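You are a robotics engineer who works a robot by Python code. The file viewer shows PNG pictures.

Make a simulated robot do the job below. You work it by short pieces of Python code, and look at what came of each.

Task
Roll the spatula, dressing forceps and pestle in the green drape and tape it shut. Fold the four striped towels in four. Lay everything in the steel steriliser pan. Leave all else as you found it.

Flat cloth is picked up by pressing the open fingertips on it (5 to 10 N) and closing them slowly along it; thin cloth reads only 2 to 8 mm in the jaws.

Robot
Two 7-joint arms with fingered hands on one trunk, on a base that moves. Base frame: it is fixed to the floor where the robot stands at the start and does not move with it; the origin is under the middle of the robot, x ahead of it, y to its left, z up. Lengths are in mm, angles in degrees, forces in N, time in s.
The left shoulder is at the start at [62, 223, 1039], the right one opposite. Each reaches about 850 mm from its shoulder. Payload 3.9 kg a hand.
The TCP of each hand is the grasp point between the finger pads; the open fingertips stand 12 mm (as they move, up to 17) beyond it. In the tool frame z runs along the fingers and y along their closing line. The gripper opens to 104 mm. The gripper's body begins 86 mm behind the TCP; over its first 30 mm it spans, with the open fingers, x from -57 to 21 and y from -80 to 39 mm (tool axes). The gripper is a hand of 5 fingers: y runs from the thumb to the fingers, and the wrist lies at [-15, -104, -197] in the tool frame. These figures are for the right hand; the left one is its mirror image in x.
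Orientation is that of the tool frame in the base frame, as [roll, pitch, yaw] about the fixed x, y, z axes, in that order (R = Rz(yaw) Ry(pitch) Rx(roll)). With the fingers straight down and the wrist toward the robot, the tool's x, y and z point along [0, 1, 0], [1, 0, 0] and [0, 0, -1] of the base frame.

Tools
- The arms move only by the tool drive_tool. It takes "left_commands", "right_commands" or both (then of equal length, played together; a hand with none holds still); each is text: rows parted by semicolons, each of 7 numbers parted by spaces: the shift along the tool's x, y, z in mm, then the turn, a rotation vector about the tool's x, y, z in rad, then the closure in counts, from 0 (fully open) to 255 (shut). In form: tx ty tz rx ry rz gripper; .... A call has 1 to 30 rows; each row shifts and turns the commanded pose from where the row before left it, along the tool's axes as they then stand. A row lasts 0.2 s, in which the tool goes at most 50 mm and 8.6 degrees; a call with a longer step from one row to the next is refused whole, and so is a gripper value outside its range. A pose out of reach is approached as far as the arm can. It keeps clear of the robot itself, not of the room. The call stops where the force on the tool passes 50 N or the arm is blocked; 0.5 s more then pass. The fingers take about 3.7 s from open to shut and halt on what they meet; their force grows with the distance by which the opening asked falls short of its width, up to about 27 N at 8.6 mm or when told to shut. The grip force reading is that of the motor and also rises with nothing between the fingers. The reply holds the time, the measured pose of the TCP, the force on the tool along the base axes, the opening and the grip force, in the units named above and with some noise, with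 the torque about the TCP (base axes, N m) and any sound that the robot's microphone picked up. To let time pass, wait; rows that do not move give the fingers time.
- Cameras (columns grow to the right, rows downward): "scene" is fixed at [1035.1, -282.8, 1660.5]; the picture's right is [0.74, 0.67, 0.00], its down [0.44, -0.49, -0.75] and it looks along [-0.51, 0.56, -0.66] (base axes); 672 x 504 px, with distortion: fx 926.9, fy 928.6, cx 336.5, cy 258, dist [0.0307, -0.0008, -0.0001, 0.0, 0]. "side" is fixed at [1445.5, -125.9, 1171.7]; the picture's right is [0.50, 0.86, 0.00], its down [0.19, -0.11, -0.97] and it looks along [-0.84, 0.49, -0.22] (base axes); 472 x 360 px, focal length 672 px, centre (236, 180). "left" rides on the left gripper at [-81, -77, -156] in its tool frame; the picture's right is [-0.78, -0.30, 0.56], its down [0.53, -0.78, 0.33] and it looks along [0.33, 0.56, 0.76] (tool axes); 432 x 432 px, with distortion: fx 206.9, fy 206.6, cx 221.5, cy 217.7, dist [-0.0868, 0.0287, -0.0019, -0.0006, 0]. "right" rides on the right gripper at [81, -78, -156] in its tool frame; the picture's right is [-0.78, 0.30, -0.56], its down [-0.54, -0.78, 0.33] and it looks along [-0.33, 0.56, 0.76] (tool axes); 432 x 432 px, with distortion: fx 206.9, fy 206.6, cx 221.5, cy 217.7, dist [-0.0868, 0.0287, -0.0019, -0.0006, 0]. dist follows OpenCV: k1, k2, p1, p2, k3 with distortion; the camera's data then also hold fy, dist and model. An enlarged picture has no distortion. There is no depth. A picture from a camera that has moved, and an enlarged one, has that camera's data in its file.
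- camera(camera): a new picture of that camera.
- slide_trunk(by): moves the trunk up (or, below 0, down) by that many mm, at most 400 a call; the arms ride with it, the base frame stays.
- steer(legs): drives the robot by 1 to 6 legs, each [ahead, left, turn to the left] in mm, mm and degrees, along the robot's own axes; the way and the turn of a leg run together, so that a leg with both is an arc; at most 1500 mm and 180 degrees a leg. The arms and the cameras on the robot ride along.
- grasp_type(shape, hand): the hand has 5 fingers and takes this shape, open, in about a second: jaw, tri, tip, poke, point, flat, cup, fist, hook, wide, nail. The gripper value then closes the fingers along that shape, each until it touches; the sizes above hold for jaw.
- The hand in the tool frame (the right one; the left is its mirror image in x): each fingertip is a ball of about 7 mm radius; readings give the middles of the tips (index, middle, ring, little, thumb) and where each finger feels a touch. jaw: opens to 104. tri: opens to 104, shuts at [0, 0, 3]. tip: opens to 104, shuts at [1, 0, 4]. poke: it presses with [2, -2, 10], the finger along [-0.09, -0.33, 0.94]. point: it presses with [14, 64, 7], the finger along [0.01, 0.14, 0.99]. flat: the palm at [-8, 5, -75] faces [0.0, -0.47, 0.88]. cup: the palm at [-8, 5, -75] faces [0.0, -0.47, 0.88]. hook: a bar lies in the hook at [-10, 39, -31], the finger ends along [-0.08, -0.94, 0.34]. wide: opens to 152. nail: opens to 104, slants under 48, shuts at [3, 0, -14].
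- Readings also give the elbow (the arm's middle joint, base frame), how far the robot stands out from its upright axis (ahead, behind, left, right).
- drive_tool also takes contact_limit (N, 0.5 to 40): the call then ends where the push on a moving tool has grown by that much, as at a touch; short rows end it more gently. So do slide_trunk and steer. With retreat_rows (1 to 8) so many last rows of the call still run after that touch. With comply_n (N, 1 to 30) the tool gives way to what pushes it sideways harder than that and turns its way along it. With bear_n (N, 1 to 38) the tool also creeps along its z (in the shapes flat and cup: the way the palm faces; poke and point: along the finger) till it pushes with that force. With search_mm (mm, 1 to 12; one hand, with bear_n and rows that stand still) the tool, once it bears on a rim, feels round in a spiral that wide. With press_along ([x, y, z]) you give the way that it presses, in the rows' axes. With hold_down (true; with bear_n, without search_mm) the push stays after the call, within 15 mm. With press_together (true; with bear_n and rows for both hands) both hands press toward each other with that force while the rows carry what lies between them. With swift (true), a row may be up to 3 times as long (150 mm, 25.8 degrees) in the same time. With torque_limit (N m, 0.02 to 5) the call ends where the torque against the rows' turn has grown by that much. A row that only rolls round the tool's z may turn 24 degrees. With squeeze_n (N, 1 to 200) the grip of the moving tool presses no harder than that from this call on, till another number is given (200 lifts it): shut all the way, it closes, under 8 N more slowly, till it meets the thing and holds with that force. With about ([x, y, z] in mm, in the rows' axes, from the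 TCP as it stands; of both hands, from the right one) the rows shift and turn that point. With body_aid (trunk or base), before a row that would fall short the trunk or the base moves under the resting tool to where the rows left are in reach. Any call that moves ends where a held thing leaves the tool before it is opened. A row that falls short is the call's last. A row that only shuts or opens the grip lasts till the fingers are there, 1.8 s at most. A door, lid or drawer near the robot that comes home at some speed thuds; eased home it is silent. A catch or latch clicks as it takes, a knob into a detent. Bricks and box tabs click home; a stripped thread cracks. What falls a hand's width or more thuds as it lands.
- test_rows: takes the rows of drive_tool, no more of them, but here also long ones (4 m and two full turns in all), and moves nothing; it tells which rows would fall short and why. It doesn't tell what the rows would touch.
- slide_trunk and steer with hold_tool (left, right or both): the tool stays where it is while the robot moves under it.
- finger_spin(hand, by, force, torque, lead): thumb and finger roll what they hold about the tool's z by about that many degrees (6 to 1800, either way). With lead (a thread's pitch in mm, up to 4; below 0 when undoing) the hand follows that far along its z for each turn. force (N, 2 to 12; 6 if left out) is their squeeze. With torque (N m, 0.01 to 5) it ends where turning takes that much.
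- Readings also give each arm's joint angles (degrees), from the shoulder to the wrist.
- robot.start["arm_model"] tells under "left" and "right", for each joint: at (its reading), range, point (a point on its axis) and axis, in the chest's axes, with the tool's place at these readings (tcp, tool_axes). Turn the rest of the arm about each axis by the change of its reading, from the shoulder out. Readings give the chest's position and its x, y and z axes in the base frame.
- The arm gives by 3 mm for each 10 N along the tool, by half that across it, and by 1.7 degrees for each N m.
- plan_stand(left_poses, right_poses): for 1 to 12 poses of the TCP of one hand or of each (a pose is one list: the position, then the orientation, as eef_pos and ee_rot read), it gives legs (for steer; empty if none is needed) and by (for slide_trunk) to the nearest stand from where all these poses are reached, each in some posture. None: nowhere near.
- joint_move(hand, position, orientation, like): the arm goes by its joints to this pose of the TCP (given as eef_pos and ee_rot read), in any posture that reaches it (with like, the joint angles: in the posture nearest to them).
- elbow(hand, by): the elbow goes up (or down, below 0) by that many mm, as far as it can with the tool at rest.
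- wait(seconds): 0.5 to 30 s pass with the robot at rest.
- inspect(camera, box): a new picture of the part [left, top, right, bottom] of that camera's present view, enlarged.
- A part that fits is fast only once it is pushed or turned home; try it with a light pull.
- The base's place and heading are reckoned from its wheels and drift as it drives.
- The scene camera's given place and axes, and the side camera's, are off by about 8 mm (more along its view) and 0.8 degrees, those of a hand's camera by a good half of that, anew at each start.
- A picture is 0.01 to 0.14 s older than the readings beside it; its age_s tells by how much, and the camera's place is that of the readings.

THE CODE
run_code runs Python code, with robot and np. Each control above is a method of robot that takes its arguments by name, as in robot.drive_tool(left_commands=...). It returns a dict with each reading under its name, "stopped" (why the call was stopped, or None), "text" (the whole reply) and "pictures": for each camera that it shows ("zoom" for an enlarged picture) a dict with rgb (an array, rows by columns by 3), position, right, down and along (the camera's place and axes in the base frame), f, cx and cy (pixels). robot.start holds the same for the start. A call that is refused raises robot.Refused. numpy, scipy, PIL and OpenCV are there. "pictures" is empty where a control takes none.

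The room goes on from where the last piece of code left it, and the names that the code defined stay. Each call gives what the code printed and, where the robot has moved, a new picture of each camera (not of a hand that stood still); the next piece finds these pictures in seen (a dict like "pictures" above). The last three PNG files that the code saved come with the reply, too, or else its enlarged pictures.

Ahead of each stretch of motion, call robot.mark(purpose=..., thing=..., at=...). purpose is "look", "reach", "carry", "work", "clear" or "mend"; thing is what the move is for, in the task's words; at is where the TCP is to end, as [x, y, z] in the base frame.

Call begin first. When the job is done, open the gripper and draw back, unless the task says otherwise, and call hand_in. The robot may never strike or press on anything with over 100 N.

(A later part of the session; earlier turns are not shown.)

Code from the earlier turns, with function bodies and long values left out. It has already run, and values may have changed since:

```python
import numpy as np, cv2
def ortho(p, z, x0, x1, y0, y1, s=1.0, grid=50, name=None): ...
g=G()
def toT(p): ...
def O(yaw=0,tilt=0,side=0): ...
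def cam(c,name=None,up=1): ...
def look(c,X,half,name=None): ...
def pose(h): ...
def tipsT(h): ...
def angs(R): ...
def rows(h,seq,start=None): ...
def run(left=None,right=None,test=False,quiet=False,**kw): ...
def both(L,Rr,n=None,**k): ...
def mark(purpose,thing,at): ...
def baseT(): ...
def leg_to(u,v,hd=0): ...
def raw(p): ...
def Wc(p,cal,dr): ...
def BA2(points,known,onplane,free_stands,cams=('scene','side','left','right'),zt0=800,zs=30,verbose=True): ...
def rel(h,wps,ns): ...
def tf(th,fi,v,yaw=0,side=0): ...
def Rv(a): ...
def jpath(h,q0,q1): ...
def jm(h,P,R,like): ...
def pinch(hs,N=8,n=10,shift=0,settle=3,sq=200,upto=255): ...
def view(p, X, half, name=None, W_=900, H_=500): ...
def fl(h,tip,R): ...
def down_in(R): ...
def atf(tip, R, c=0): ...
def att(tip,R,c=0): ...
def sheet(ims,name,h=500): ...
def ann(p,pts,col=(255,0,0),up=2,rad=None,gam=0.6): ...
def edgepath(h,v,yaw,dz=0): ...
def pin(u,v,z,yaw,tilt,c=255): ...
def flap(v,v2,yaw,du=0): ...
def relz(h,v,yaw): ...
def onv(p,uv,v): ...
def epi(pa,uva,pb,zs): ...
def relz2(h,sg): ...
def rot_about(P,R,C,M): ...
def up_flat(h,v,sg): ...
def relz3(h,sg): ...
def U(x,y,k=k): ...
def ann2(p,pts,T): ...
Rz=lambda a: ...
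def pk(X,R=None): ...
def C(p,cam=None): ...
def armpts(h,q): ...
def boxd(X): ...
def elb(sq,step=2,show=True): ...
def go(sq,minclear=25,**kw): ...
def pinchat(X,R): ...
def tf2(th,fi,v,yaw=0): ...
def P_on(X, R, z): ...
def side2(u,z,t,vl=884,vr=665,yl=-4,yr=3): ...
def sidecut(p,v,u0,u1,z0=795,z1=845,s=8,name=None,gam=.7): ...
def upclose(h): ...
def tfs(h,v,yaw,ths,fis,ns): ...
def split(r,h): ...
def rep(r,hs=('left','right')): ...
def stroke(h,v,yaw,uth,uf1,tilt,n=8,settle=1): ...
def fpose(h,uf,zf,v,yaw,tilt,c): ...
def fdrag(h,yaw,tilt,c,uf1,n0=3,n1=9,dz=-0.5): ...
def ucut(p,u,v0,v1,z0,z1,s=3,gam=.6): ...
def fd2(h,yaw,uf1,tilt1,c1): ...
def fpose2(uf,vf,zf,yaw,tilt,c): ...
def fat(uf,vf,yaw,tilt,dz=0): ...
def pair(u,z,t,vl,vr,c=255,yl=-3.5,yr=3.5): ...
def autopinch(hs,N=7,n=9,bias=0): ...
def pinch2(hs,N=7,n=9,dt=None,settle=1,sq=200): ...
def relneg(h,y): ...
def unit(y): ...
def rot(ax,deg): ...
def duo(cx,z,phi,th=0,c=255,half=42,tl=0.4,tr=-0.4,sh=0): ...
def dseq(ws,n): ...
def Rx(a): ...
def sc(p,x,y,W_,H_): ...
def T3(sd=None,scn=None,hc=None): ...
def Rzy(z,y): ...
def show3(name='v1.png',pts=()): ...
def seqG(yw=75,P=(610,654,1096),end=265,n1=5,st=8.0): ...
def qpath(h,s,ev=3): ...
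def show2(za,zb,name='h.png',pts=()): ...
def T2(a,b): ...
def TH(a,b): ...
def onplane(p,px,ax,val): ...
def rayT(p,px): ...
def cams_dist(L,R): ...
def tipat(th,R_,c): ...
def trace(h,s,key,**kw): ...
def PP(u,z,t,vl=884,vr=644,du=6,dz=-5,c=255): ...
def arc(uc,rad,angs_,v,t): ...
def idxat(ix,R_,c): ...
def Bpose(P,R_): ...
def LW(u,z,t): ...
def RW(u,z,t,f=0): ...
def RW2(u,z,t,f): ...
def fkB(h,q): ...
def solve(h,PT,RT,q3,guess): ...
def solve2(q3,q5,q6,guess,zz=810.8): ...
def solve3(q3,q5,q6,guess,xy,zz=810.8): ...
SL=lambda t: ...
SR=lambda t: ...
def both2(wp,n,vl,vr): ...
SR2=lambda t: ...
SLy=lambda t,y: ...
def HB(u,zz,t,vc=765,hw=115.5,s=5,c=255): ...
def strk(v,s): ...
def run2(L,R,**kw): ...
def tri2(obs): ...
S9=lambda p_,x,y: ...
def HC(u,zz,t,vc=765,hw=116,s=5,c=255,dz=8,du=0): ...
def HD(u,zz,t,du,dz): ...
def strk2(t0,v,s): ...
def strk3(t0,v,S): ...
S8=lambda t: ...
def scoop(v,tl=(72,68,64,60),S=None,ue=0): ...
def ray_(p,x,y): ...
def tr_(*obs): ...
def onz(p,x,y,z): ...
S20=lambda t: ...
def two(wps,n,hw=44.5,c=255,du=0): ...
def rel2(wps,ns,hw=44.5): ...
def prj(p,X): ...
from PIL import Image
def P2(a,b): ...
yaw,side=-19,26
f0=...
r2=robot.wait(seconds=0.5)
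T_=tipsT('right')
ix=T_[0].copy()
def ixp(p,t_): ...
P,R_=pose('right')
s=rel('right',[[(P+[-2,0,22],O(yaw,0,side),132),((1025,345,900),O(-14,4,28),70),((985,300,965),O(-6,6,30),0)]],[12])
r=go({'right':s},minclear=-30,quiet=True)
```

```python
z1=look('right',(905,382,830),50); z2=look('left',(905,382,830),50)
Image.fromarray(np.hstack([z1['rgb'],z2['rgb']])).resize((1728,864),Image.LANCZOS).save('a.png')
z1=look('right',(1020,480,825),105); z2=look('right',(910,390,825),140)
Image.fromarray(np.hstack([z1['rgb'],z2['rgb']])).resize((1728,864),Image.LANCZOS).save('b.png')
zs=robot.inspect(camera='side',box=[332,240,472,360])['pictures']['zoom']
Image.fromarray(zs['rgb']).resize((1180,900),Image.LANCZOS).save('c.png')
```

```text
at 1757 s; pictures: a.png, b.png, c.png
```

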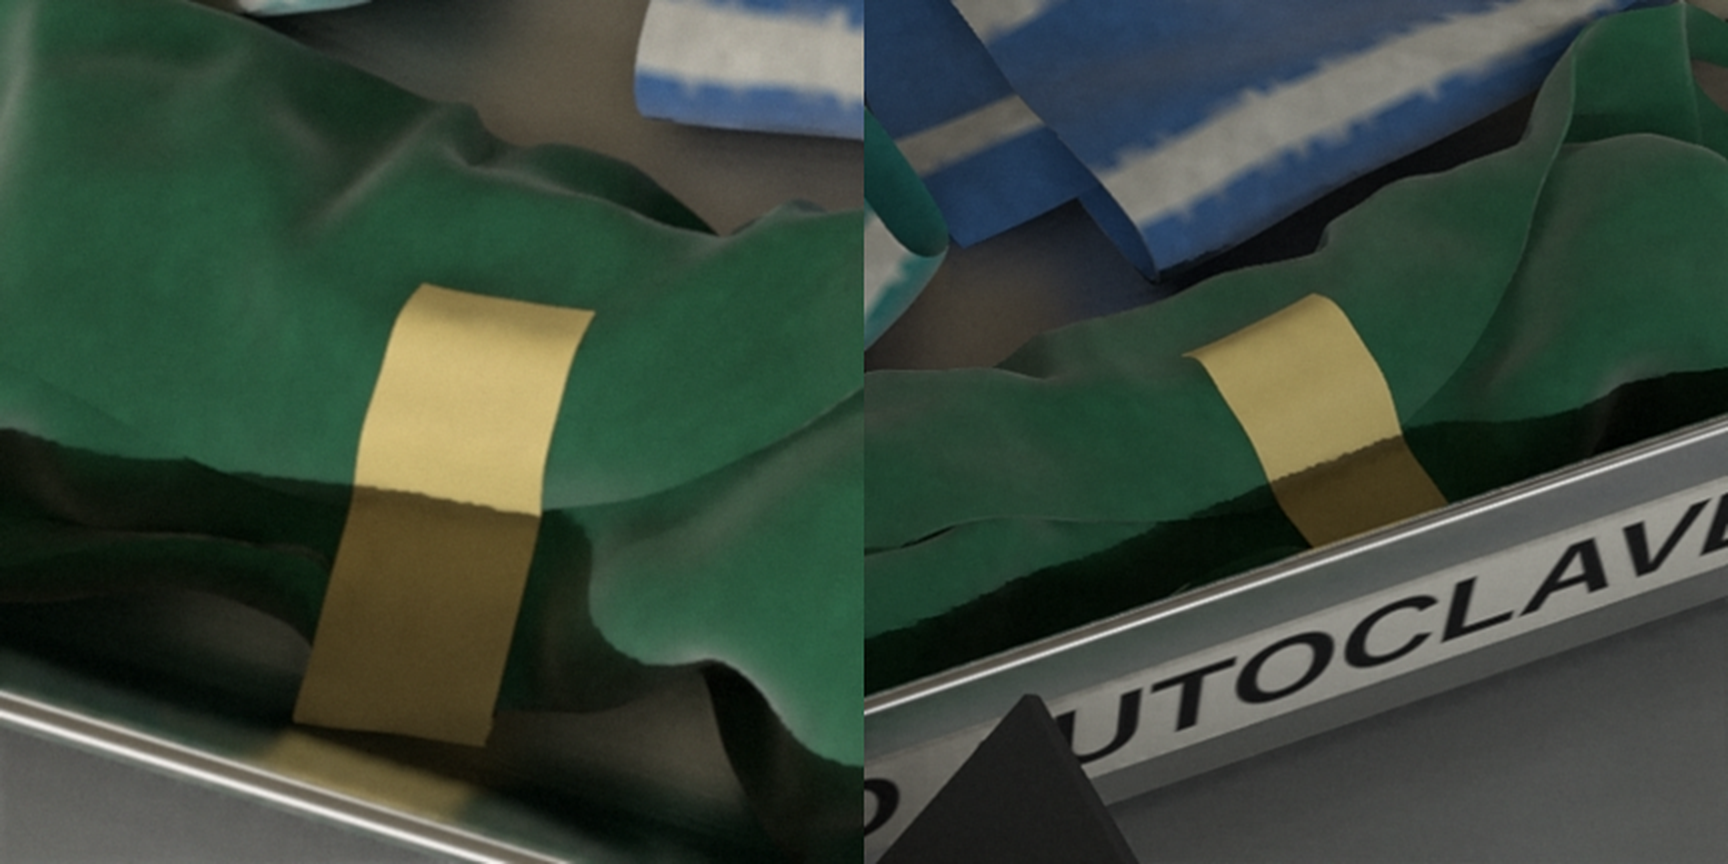

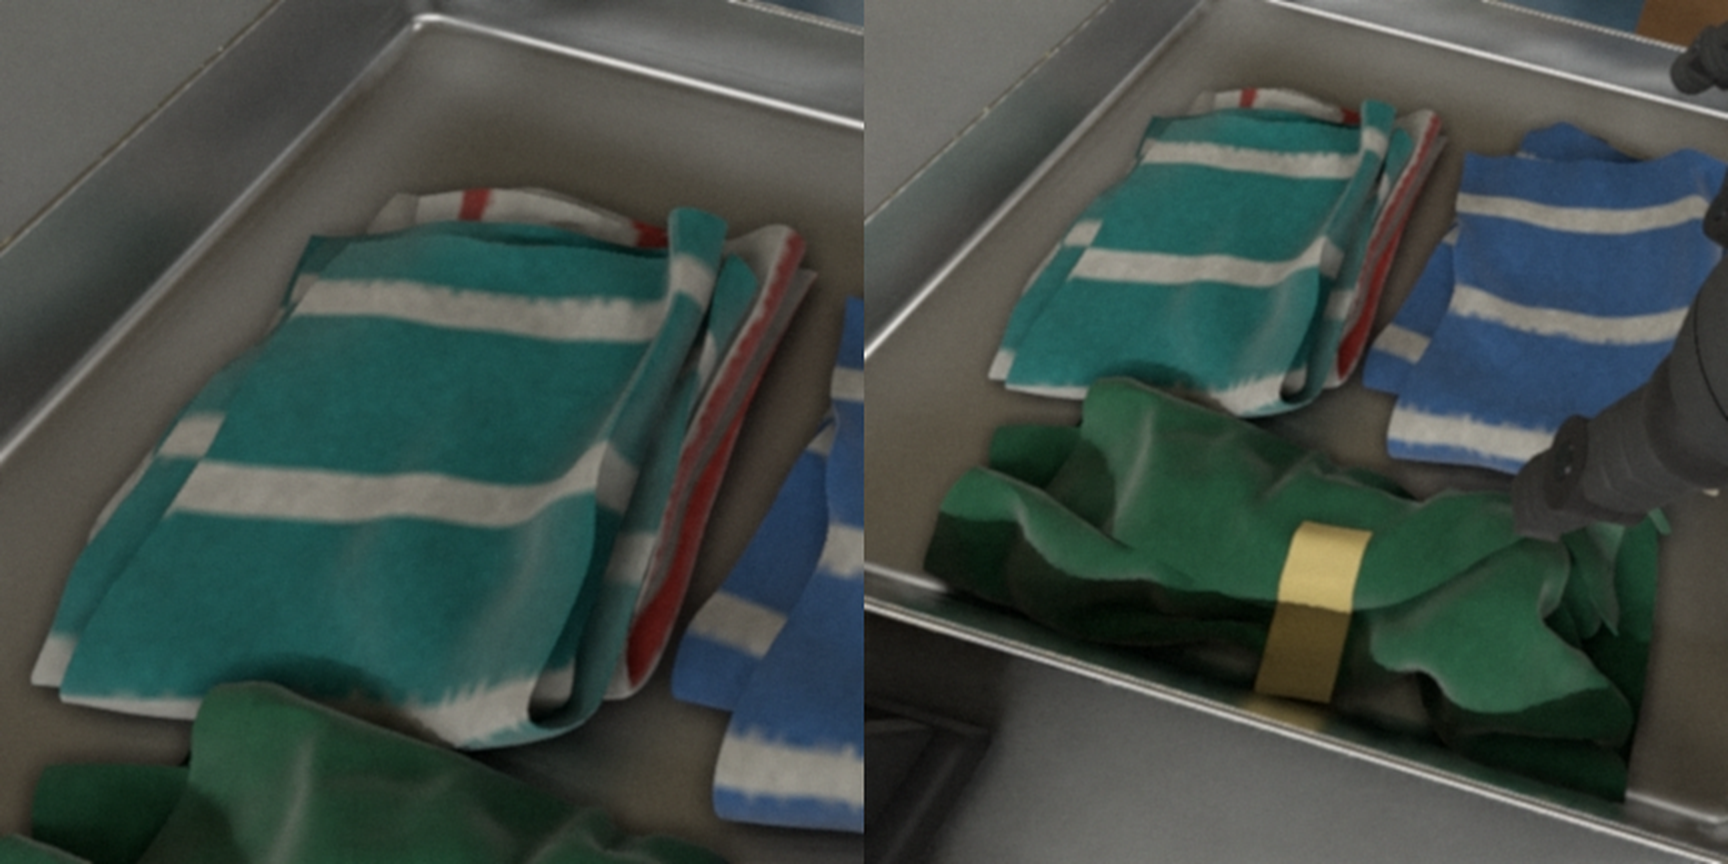

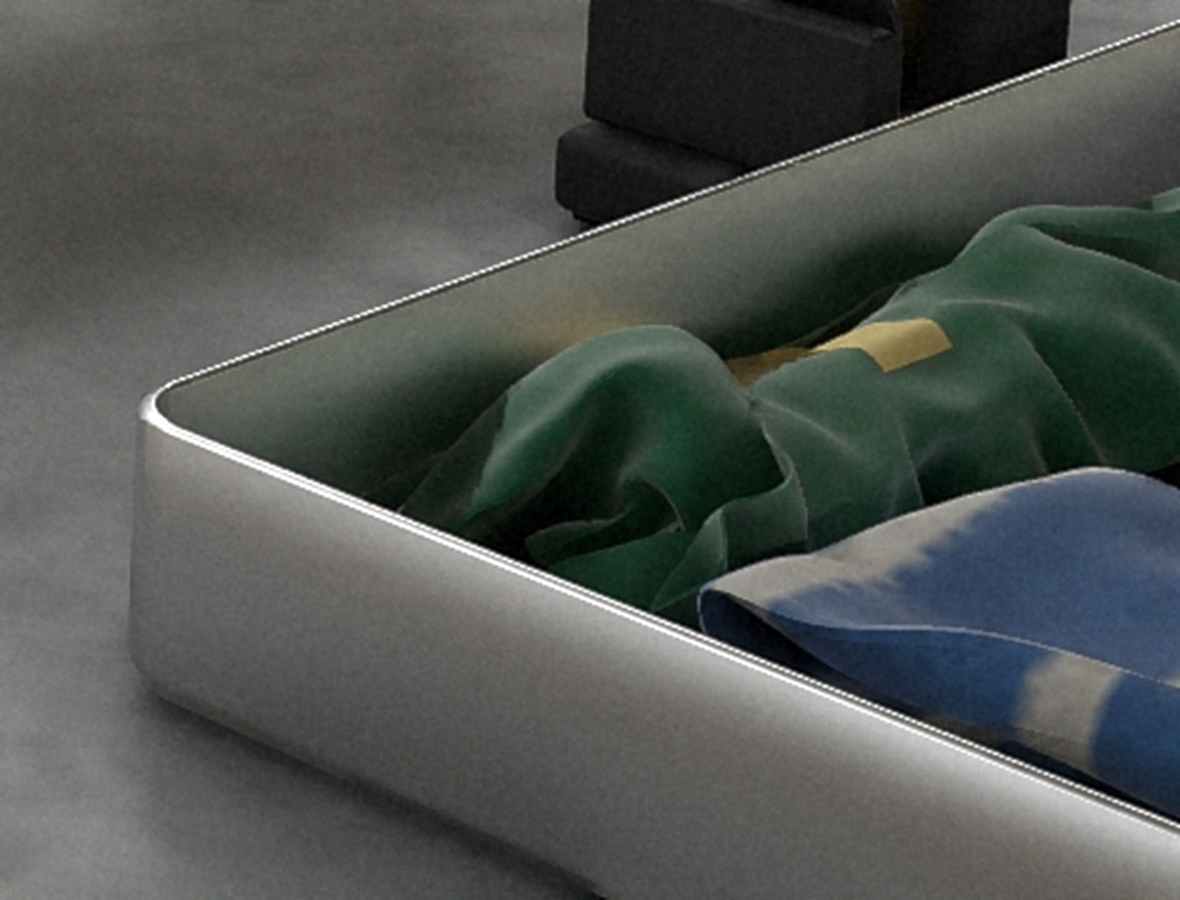

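```python
mark('clear','steel steriliser pan',(835,190,1015))
s=rel('right',[[((920,250,995),O(-3,13,31),0),((835,190,1015),SR(20),0)]],[11])
r=go({'right':s},minclear=-30,quiet=True)
if r:
    print(r['stopped']); rep(r); print(toT(r['right_elbow']),r['left_opening'],r['right_opening'])
    al=look('left',(1000,400,825),230); ar=look('right',(1000,400,825),230)
    Image.fromarray(np.hstack([al['rgb'],ar['rgb']])).resize((1728,864),Image.LANCZOS).save('lr.png')
    a0=robot.start['pictures']['scene']['rgb']; a1=robot.camera(camera='scene')['pictures']['scene']['rgb']
    Image.fromarray(np.hstack([a0,a1])).save('cmp.png')
    b0=robot.start['pictures']['side']['rgb']; b1=robot.camera(camera='side')['pictures']['side']['rgb']
    Image.fromarray(np.hstack([b0,b1])).resize((1888,720),Image.LANCZOS).save('cmp2.png')
```

```text
right arm clearance 76 at row 8 [ 513. -135. 1047.] | end elbow [ 492. -149. 1047.] q [ 54.  58. -47. 120.  46. -49.  66.] ikerr 0.0
None
left [[904.7, 529.3, 1028.0], [834.0, 561.9, 1041.9], [831.4, 581.3, 1038.3], [794.5, 529.3, 989.2]] Nt,Nf [ 2.1 -1.1] [0.08, 0.15, -0.02] [0.5, 0.0, 1.0] c 0
right [[890.8, 190.5, 1032.8], [820.2, 157.3, 1046.3], [818.5, 140.0, 1044.5], [779.3, 190.6, 994.0]] Nt,Nf [ 2.6 -1.5] [-0.21, 0.14, -0.09] [0.5, 1.3, 1.1] c 0
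[ 491.2 -143.4 1038. ] 97.2 90.9
at 1763 s; pictures: scene, right, side, lr.png, cmp.png, cmp2.png
```

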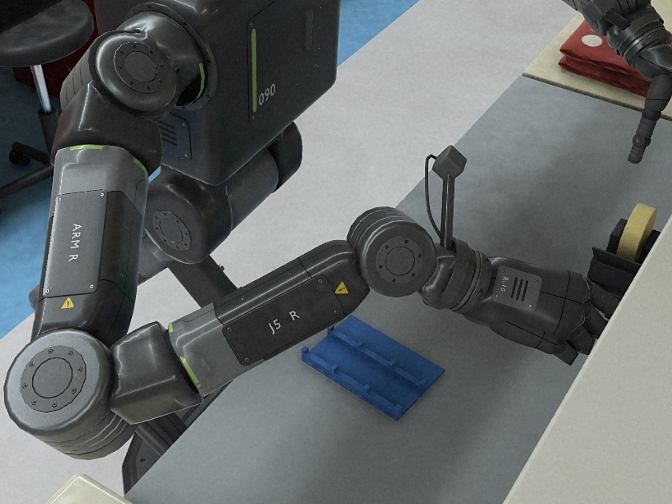

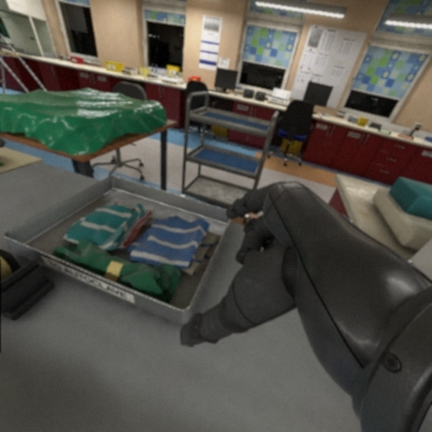

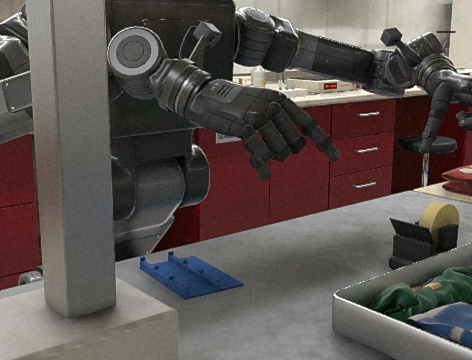

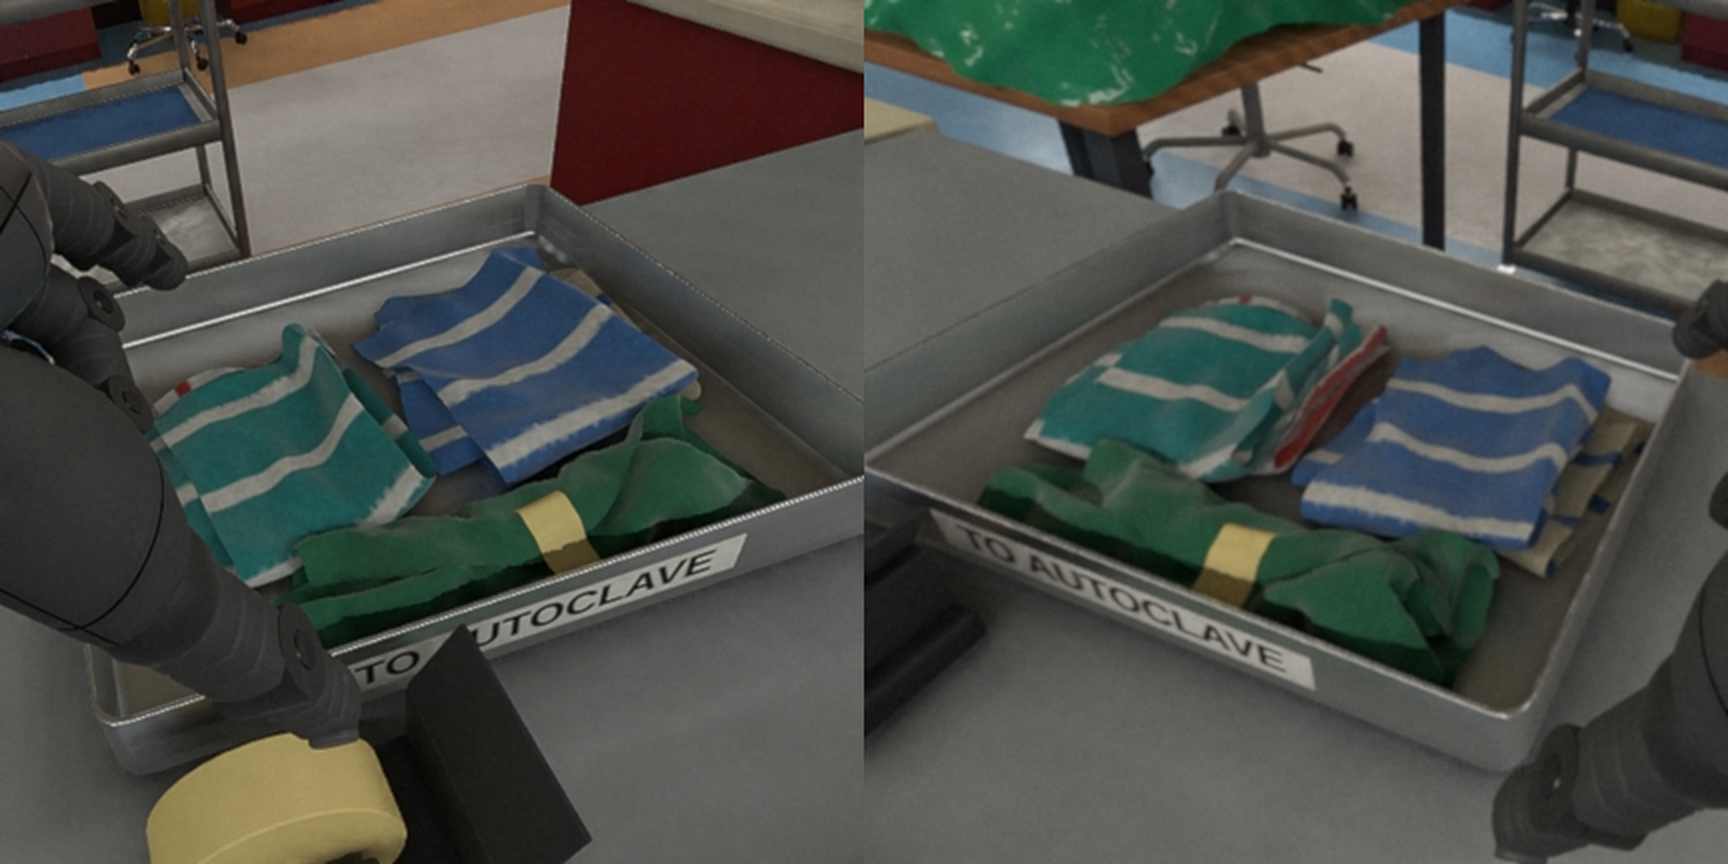

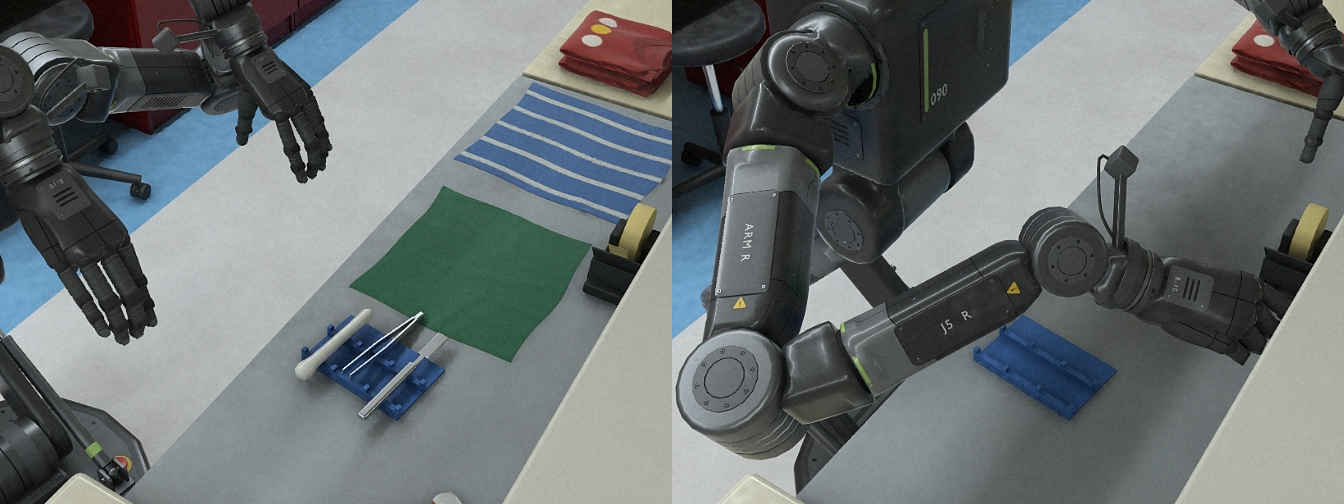

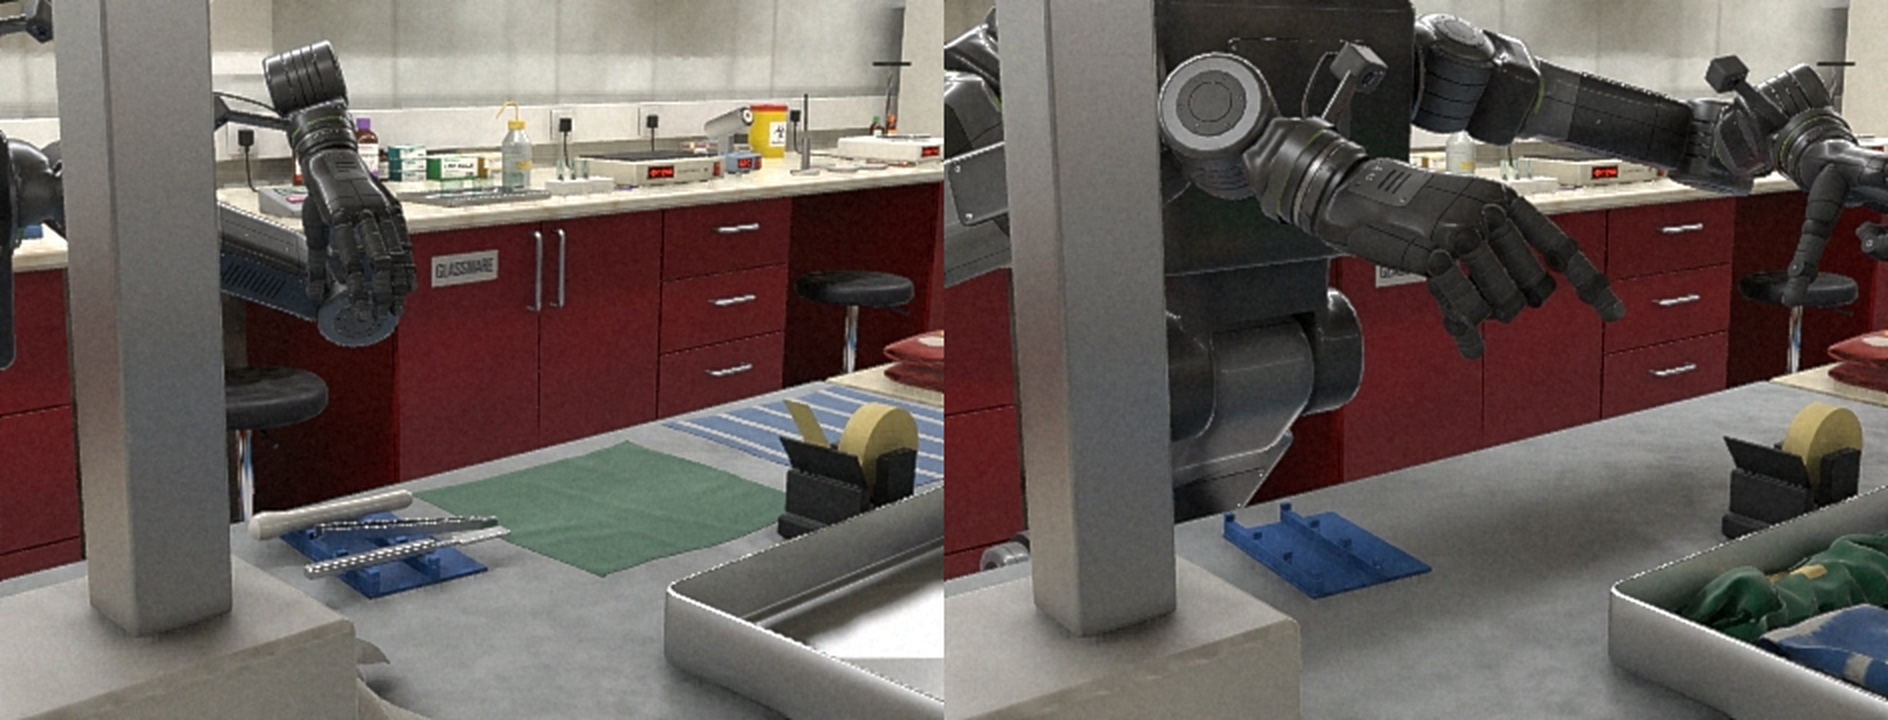

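```python
z1=look('right',(1030,260,820),95)
Image.fromarray(z1['rgb']).resize((1200,1200),Image.LANCZOS).save('a.png')
o1=ortho(z1,810,920,1160,200,400,s=4,grid=20,name='o1.png')
```

```text
at 1765 s; pictures: a.png, o1.png
```

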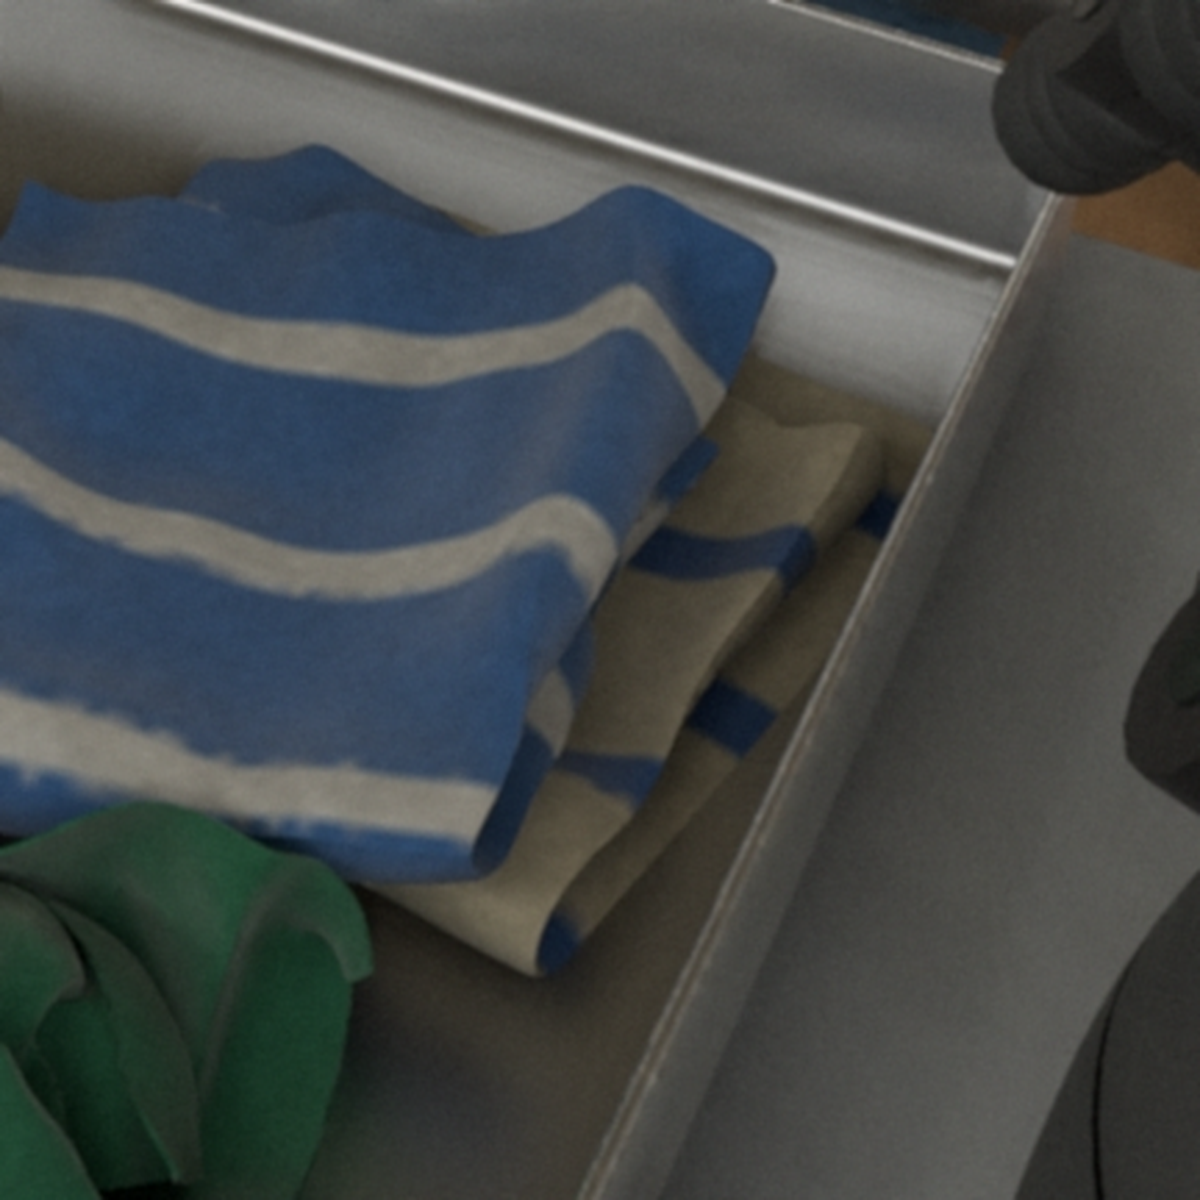

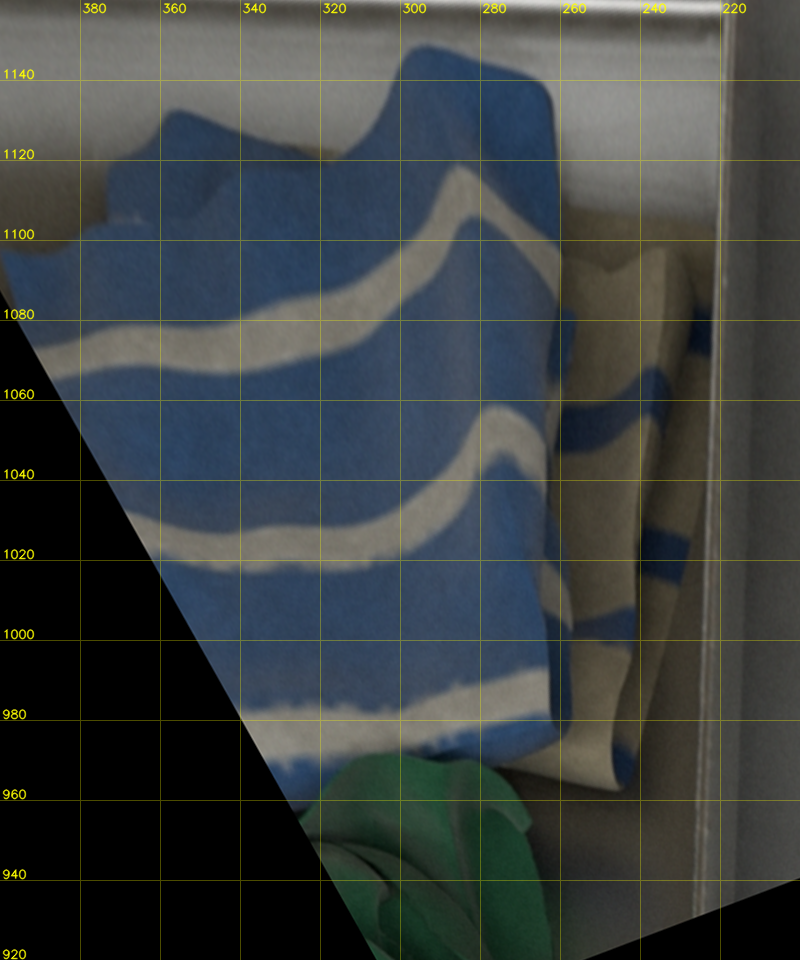

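Request:
hand_in()

```text
Handed in.
```

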